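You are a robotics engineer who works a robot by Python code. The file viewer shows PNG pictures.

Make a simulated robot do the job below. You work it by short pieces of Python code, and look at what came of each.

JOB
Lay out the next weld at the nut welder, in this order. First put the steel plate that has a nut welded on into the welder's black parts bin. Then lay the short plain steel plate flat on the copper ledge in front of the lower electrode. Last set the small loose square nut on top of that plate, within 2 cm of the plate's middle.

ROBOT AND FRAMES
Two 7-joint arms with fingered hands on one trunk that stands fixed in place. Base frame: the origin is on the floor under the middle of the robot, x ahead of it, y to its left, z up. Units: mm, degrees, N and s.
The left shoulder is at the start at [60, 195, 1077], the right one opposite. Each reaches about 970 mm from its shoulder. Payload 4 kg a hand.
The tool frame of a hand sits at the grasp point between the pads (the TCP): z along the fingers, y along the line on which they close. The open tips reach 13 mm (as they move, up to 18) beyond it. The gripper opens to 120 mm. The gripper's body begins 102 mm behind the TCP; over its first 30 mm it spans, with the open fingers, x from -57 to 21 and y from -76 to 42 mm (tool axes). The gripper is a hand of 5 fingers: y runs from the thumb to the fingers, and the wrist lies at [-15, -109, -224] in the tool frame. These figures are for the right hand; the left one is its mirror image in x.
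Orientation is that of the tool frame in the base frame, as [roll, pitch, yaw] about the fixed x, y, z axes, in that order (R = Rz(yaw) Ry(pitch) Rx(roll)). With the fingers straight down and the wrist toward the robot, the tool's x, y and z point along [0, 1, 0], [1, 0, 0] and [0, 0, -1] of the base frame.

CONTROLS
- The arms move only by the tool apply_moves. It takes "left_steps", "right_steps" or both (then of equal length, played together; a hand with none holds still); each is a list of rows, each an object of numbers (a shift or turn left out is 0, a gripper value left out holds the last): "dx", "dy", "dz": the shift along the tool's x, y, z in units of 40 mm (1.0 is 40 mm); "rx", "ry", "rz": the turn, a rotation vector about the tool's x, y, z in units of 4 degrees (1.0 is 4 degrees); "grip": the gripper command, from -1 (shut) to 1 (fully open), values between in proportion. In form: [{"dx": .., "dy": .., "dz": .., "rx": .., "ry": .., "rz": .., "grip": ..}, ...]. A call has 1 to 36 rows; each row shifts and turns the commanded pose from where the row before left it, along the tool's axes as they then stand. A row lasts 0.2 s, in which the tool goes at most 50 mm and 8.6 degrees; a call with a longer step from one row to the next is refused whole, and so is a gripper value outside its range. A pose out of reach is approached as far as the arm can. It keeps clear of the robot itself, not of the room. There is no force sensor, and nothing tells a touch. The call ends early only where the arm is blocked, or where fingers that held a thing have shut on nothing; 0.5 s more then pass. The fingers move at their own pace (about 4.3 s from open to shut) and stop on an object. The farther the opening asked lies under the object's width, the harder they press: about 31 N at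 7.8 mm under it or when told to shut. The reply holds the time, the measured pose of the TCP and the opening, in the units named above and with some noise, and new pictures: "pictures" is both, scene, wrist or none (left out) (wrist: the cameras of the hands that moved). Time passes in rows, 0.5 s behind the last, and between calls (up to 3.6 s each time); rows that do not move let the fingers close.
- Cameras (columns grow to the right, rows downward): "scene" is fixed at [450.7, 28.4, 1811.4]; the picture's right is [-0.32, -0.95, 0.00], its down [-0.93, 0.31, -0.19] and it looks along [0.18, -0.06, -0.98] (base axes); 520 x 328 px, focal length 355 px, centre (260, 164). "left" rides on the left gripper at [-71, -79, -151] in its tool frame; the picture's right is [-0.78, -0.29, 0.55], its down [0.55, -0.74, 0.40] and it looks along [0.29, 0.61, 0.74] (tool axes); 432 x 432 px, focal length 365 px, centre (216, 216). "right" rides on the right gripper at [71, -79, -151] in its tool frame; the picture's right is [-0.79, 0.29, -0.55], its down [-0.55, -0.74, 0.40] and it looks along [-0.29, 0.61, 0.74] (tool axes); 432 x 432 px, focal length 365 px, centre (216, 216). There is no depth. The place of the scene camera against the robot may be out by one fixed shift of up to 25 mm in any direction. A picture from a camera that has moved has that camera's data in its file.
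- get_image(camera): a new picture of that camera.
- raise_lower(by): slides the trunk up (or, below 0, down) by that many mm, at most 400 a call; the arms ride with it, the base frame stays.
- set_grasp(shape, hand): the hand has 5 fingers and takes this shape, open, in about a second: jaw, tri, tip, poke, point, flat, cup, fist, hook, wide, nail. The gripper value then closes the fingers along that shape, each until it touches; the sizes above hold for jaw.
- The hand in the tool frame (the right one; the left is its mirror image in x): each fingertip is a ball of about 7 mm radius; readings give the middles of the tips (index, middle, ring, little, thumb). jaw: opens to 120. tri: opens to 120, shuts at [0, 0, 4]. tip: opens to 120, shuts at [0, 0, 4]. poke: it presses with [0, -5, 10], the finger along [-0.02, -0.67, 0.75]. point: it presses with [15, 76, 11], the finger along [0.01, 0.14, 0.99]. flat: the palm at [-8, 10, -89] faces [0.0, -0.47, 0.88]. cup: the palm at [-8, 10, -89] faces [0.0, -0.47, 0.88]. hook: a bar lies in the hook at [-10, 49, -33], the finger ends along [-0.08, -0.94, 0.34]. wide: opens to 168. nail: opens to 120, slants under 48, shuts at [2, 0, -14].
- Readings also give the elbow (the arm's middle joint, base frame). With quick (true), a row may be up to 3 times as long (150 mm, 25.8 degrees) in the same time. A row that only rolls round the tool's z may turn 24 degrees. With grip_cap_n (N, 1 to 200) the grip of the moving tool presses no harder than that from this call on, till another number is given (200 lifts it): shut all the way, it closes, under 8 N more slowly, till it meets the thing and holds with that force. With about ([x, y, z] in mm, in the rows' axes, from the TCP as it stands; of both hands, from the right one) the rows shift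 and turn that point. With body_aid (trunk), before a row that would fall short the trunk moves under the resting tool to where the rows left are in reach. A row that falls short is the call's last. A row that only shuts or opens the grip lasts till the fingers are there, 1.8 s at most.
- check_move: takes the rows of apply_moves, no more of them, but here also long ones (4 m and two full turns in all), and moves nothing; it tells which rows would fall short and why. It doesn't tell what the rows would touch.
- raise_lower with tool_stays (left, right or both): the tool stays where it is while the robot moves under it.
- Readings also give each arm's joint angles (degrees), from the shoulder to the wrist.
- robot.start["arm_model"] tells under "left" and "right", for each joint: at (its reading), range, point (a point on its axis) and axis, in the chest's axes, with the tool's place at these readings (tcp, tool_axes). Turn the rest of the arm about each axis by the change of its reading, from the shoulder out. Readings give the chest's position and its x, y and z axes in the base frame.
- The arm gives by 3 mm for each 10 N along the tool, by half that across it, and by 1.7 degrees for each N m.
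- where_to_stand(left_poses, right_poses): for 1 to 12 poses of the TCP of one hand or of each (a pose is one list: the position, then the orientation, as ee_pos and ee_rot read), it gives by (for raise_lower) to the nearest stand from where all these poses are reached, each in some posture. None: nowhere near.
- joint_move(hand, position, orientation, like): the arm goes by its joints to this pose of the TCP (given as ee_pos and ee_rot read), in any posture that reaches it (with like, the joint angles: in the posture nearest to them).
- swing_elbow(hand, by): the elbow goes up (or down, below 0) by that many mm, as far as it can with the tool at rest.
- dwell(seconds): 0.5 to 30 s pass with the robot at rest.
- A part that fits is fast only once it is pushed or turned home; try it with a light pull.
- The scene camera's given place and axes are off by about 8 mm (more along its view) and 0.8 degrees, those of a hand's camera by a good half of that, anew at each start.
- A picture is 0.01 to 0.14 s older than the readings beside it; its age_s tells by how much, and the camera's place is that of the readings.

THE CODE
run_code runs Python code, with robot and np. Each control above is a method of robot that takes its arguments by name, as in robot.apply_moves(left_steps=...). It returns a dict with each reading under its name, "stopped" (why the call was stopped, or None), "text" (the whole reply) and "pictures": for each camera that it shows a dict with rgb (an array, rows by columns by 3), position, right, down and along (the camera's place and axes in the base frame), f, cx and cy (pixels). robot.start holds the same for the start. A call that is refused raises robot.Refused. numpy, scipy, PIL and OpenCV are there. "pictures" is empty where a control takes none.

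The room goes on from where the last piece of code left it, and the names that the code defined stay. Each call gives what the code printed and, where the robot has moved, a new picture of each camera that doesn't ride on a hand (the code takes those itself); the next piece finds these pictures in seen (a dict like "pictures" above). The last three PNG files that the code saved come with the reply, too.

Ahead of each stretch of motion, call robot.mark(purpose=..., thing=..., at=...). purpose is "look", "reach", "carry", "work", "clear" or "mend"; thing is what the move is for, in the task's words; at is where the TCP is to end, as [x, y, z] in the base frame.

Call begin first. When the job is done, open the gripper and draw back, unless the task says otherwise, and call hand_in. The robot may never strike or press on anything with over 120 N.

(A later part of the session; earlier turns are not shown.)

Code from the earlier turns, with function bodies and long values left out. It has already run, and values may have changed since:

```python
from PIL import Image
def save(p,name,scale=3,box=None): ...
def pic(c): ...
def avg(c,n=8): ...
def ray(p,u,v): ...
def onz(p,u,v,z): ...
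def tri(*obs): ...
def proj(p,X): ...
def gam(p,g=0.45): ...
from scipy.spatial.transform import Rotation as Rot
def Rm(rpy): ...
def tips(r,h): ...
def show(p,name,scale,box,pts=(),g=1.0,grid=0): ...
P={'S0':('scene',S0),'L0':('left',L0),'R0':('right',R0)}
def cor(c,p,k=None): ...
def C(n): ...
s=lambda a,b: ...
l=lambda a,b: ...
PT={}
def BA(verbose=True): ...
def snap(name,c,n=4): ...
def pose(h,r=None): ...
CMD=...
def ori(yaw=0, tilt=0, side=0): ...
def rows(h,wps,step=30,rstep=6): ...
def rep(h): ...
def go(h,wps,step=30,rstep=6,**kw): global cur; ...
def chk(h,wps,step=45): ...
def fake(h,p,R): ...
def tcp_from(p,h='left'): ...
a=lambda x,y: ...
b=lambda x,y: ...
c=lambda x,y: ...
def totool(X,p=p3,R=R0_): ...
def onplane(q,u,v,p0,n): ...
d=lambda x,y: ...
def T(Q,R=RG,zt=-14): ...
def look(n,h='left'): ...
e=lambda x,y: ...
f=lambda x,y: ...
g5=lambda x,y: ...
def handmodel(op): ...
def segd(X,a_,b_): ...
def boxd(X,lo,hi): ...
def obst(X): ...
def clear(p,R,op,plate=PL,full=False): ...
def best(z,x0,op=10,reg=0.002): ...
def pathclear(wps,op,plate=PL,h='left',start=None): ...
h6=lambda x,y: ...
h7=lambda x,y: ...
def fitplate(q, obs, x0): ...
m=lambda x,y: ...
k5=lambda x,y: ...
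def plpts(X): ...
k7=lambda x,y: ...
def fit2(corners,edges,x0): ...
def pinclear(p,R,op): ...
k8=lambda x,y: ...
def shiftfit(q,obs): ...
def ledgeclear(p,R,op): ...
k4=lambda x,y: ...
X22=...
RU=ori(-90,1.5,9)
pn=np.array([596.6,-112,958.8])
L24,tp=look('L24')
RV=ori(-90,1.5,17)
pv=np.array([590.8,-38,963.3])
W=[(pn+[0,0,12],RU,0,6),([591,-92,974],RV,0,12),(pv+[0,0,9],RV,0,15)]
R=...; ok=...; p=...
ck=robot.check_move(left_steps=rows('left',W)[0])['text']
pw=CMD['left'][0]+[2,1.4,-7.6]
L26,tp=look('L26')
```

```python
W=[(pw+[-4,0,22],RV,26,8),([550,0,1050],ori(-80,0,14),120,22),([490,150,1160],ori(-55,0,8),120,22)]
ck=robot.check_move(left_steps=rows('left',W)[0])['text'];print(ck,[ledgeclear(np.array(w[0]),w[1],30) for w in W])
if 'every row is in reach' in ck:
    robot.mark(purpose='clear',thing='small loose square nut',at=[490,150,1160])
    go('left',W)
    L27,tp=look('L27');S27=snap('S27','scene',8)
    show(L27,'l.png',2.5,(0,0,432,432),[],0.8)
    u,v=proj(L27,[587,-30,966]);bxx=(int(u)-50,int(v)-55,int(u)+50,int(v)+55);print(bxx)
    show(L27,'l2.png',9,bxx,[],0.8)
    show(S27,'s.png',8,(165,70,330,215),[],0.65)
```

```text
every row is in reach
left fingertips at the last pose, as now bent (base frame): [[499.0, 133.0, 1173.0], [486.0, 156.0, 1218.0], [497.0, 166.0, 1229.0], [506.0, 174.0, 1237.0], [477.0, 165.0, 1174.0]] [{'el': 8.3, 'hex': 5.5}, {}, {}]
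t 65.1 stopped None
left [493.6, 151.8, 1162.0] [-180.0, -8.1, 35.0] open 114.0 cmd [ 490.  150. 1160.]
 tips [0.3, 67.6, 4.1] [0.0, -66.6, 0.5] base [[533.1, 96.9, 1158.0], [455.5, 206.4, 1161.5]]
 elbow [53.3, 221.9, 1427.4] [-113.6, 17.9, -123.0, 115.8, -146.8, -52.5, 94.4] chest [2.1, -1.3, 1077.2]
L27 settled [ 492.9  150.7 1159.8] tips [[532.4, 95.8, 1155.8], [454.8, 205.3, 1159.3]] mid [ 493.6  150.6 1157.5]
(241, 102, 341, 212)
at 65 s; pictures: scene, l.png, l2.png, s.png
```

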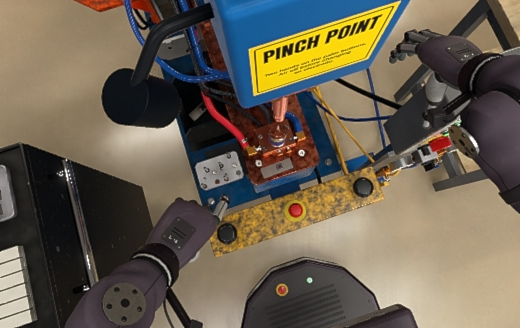

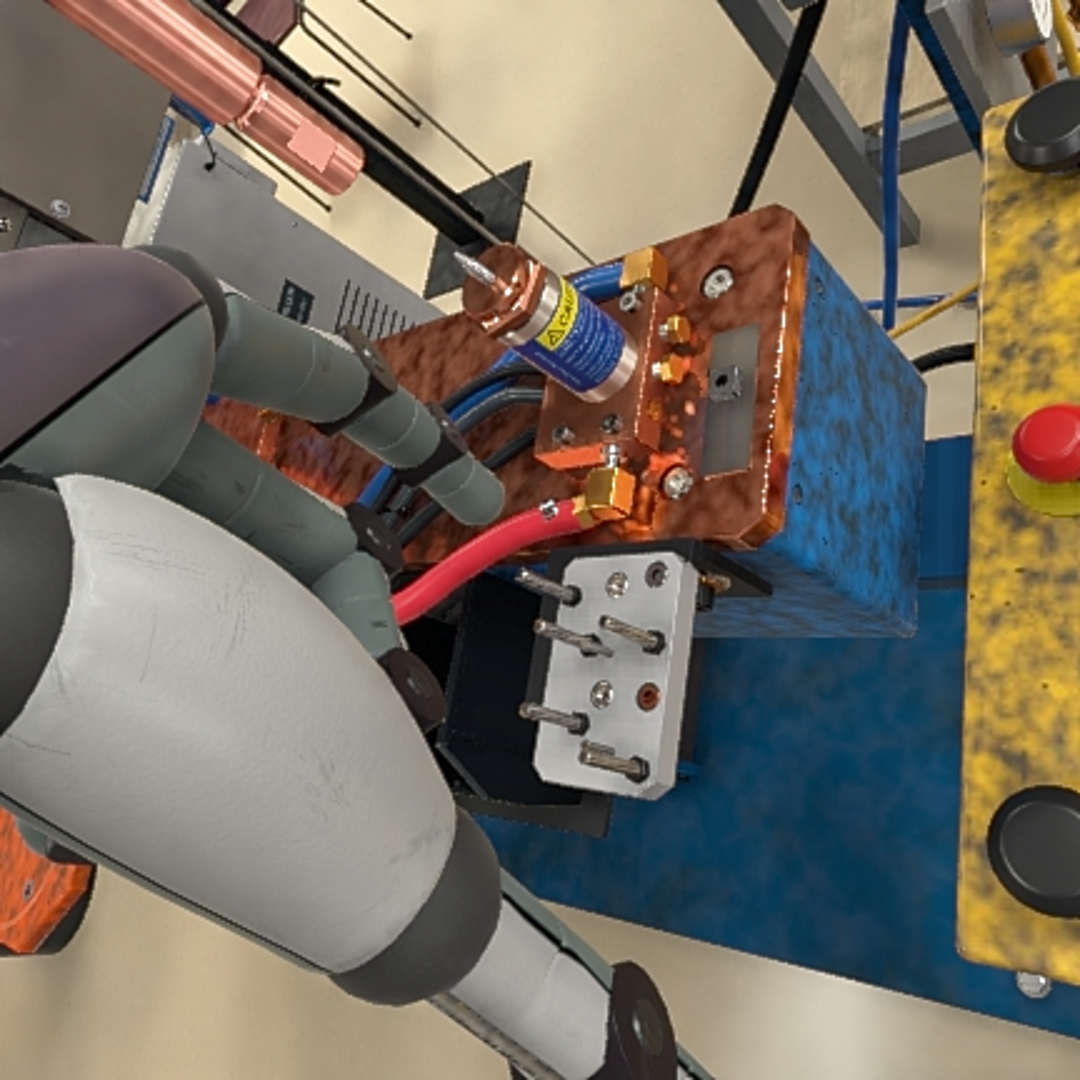

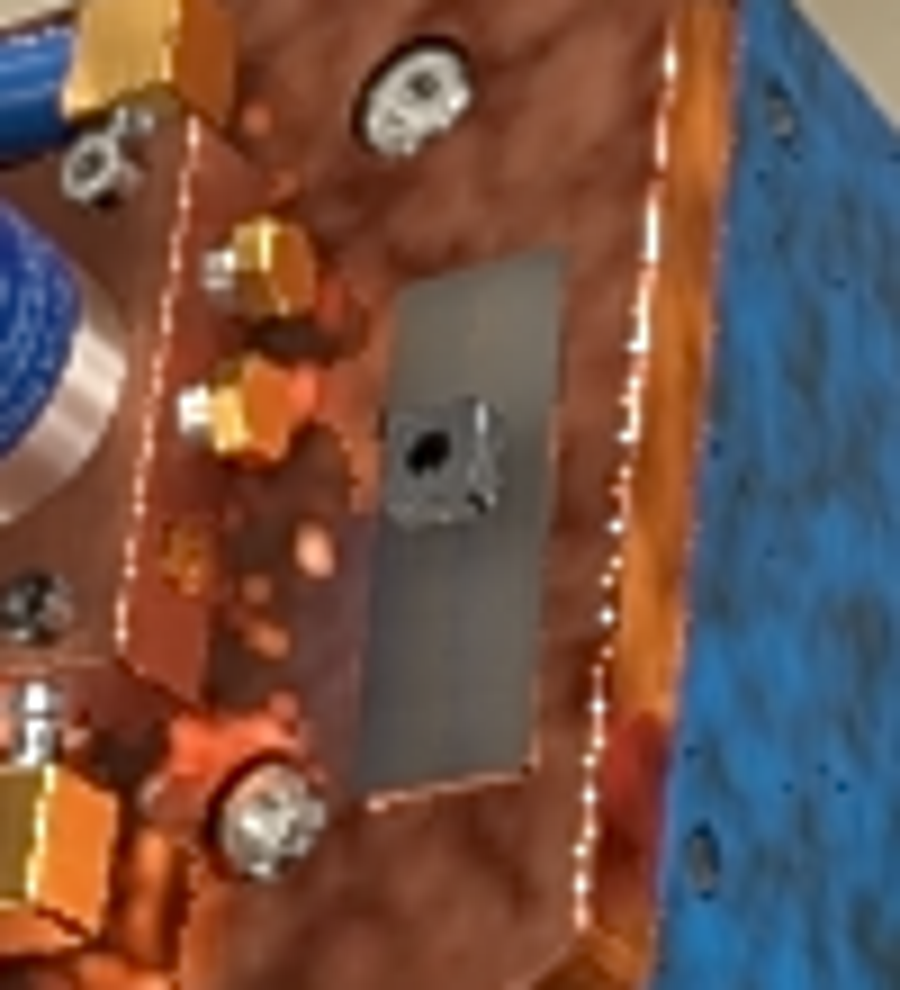

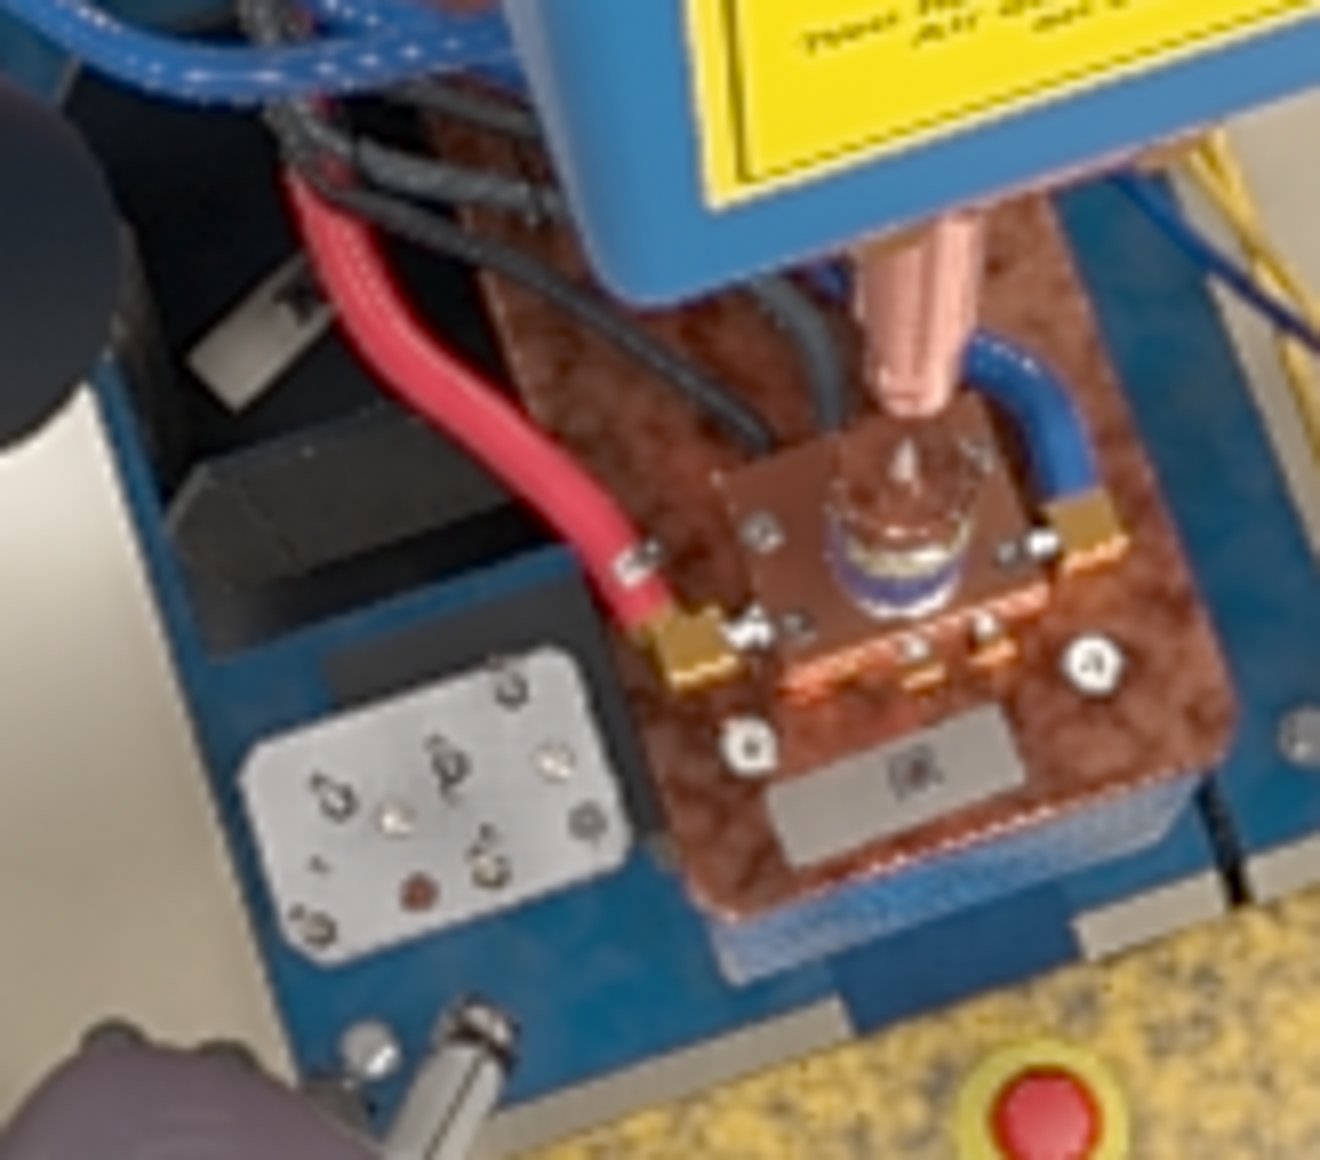

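```python
k9=lambda x,y:(241+x/9,102+y/9)
cs=np.array([onz(L27,*k9(*x),966) for x in((398,288),(562,245),(525,765),(352,800))]);nt=onz(L27,*k9(428,453),972)
print(cs.round(1),cs.mean(0).round(1),nt.round(1),'dist',np.linalg.norm((nt-cs.mean(0))[:2]).round(1))
print(tri((L27,*k9(428,453)),(S27,165+916/8,70+768/8)))
df=np.abs(P['S27'][1]['rgb']-P['S0'][1]['rgb']).max(2);Image.fromarray(np.clip(df*3,0,255).astype(np.uint8)).resize((1040,656)).save('d.png')
```

```text
[[599.5 -63.7 966. ]
 [575.3 -64.  966. ]
 [572.8   8.6 966. ]
 [597.1  10.1 966. ]] [586.1 -27.2 966. ] [587.8 -33.9 972. ] dist 6.9
(array([588.5, -34.5, 971. ]), [0.0, 0.0])
at 65 s; pictures: d.png
```

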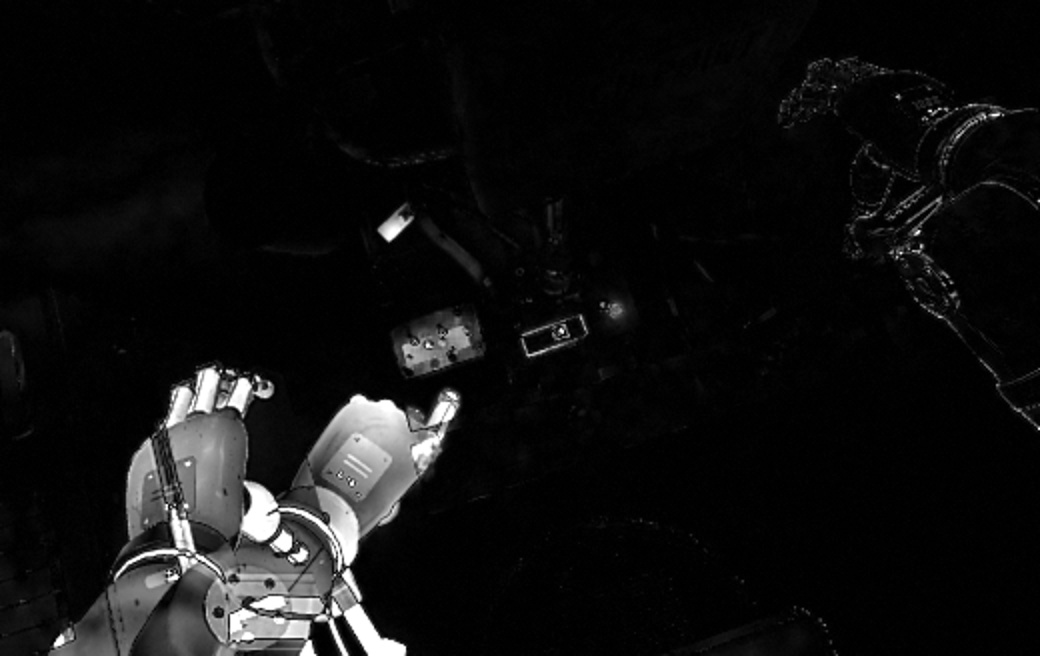

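Request:
hand_in()

```text
Handed in.
```

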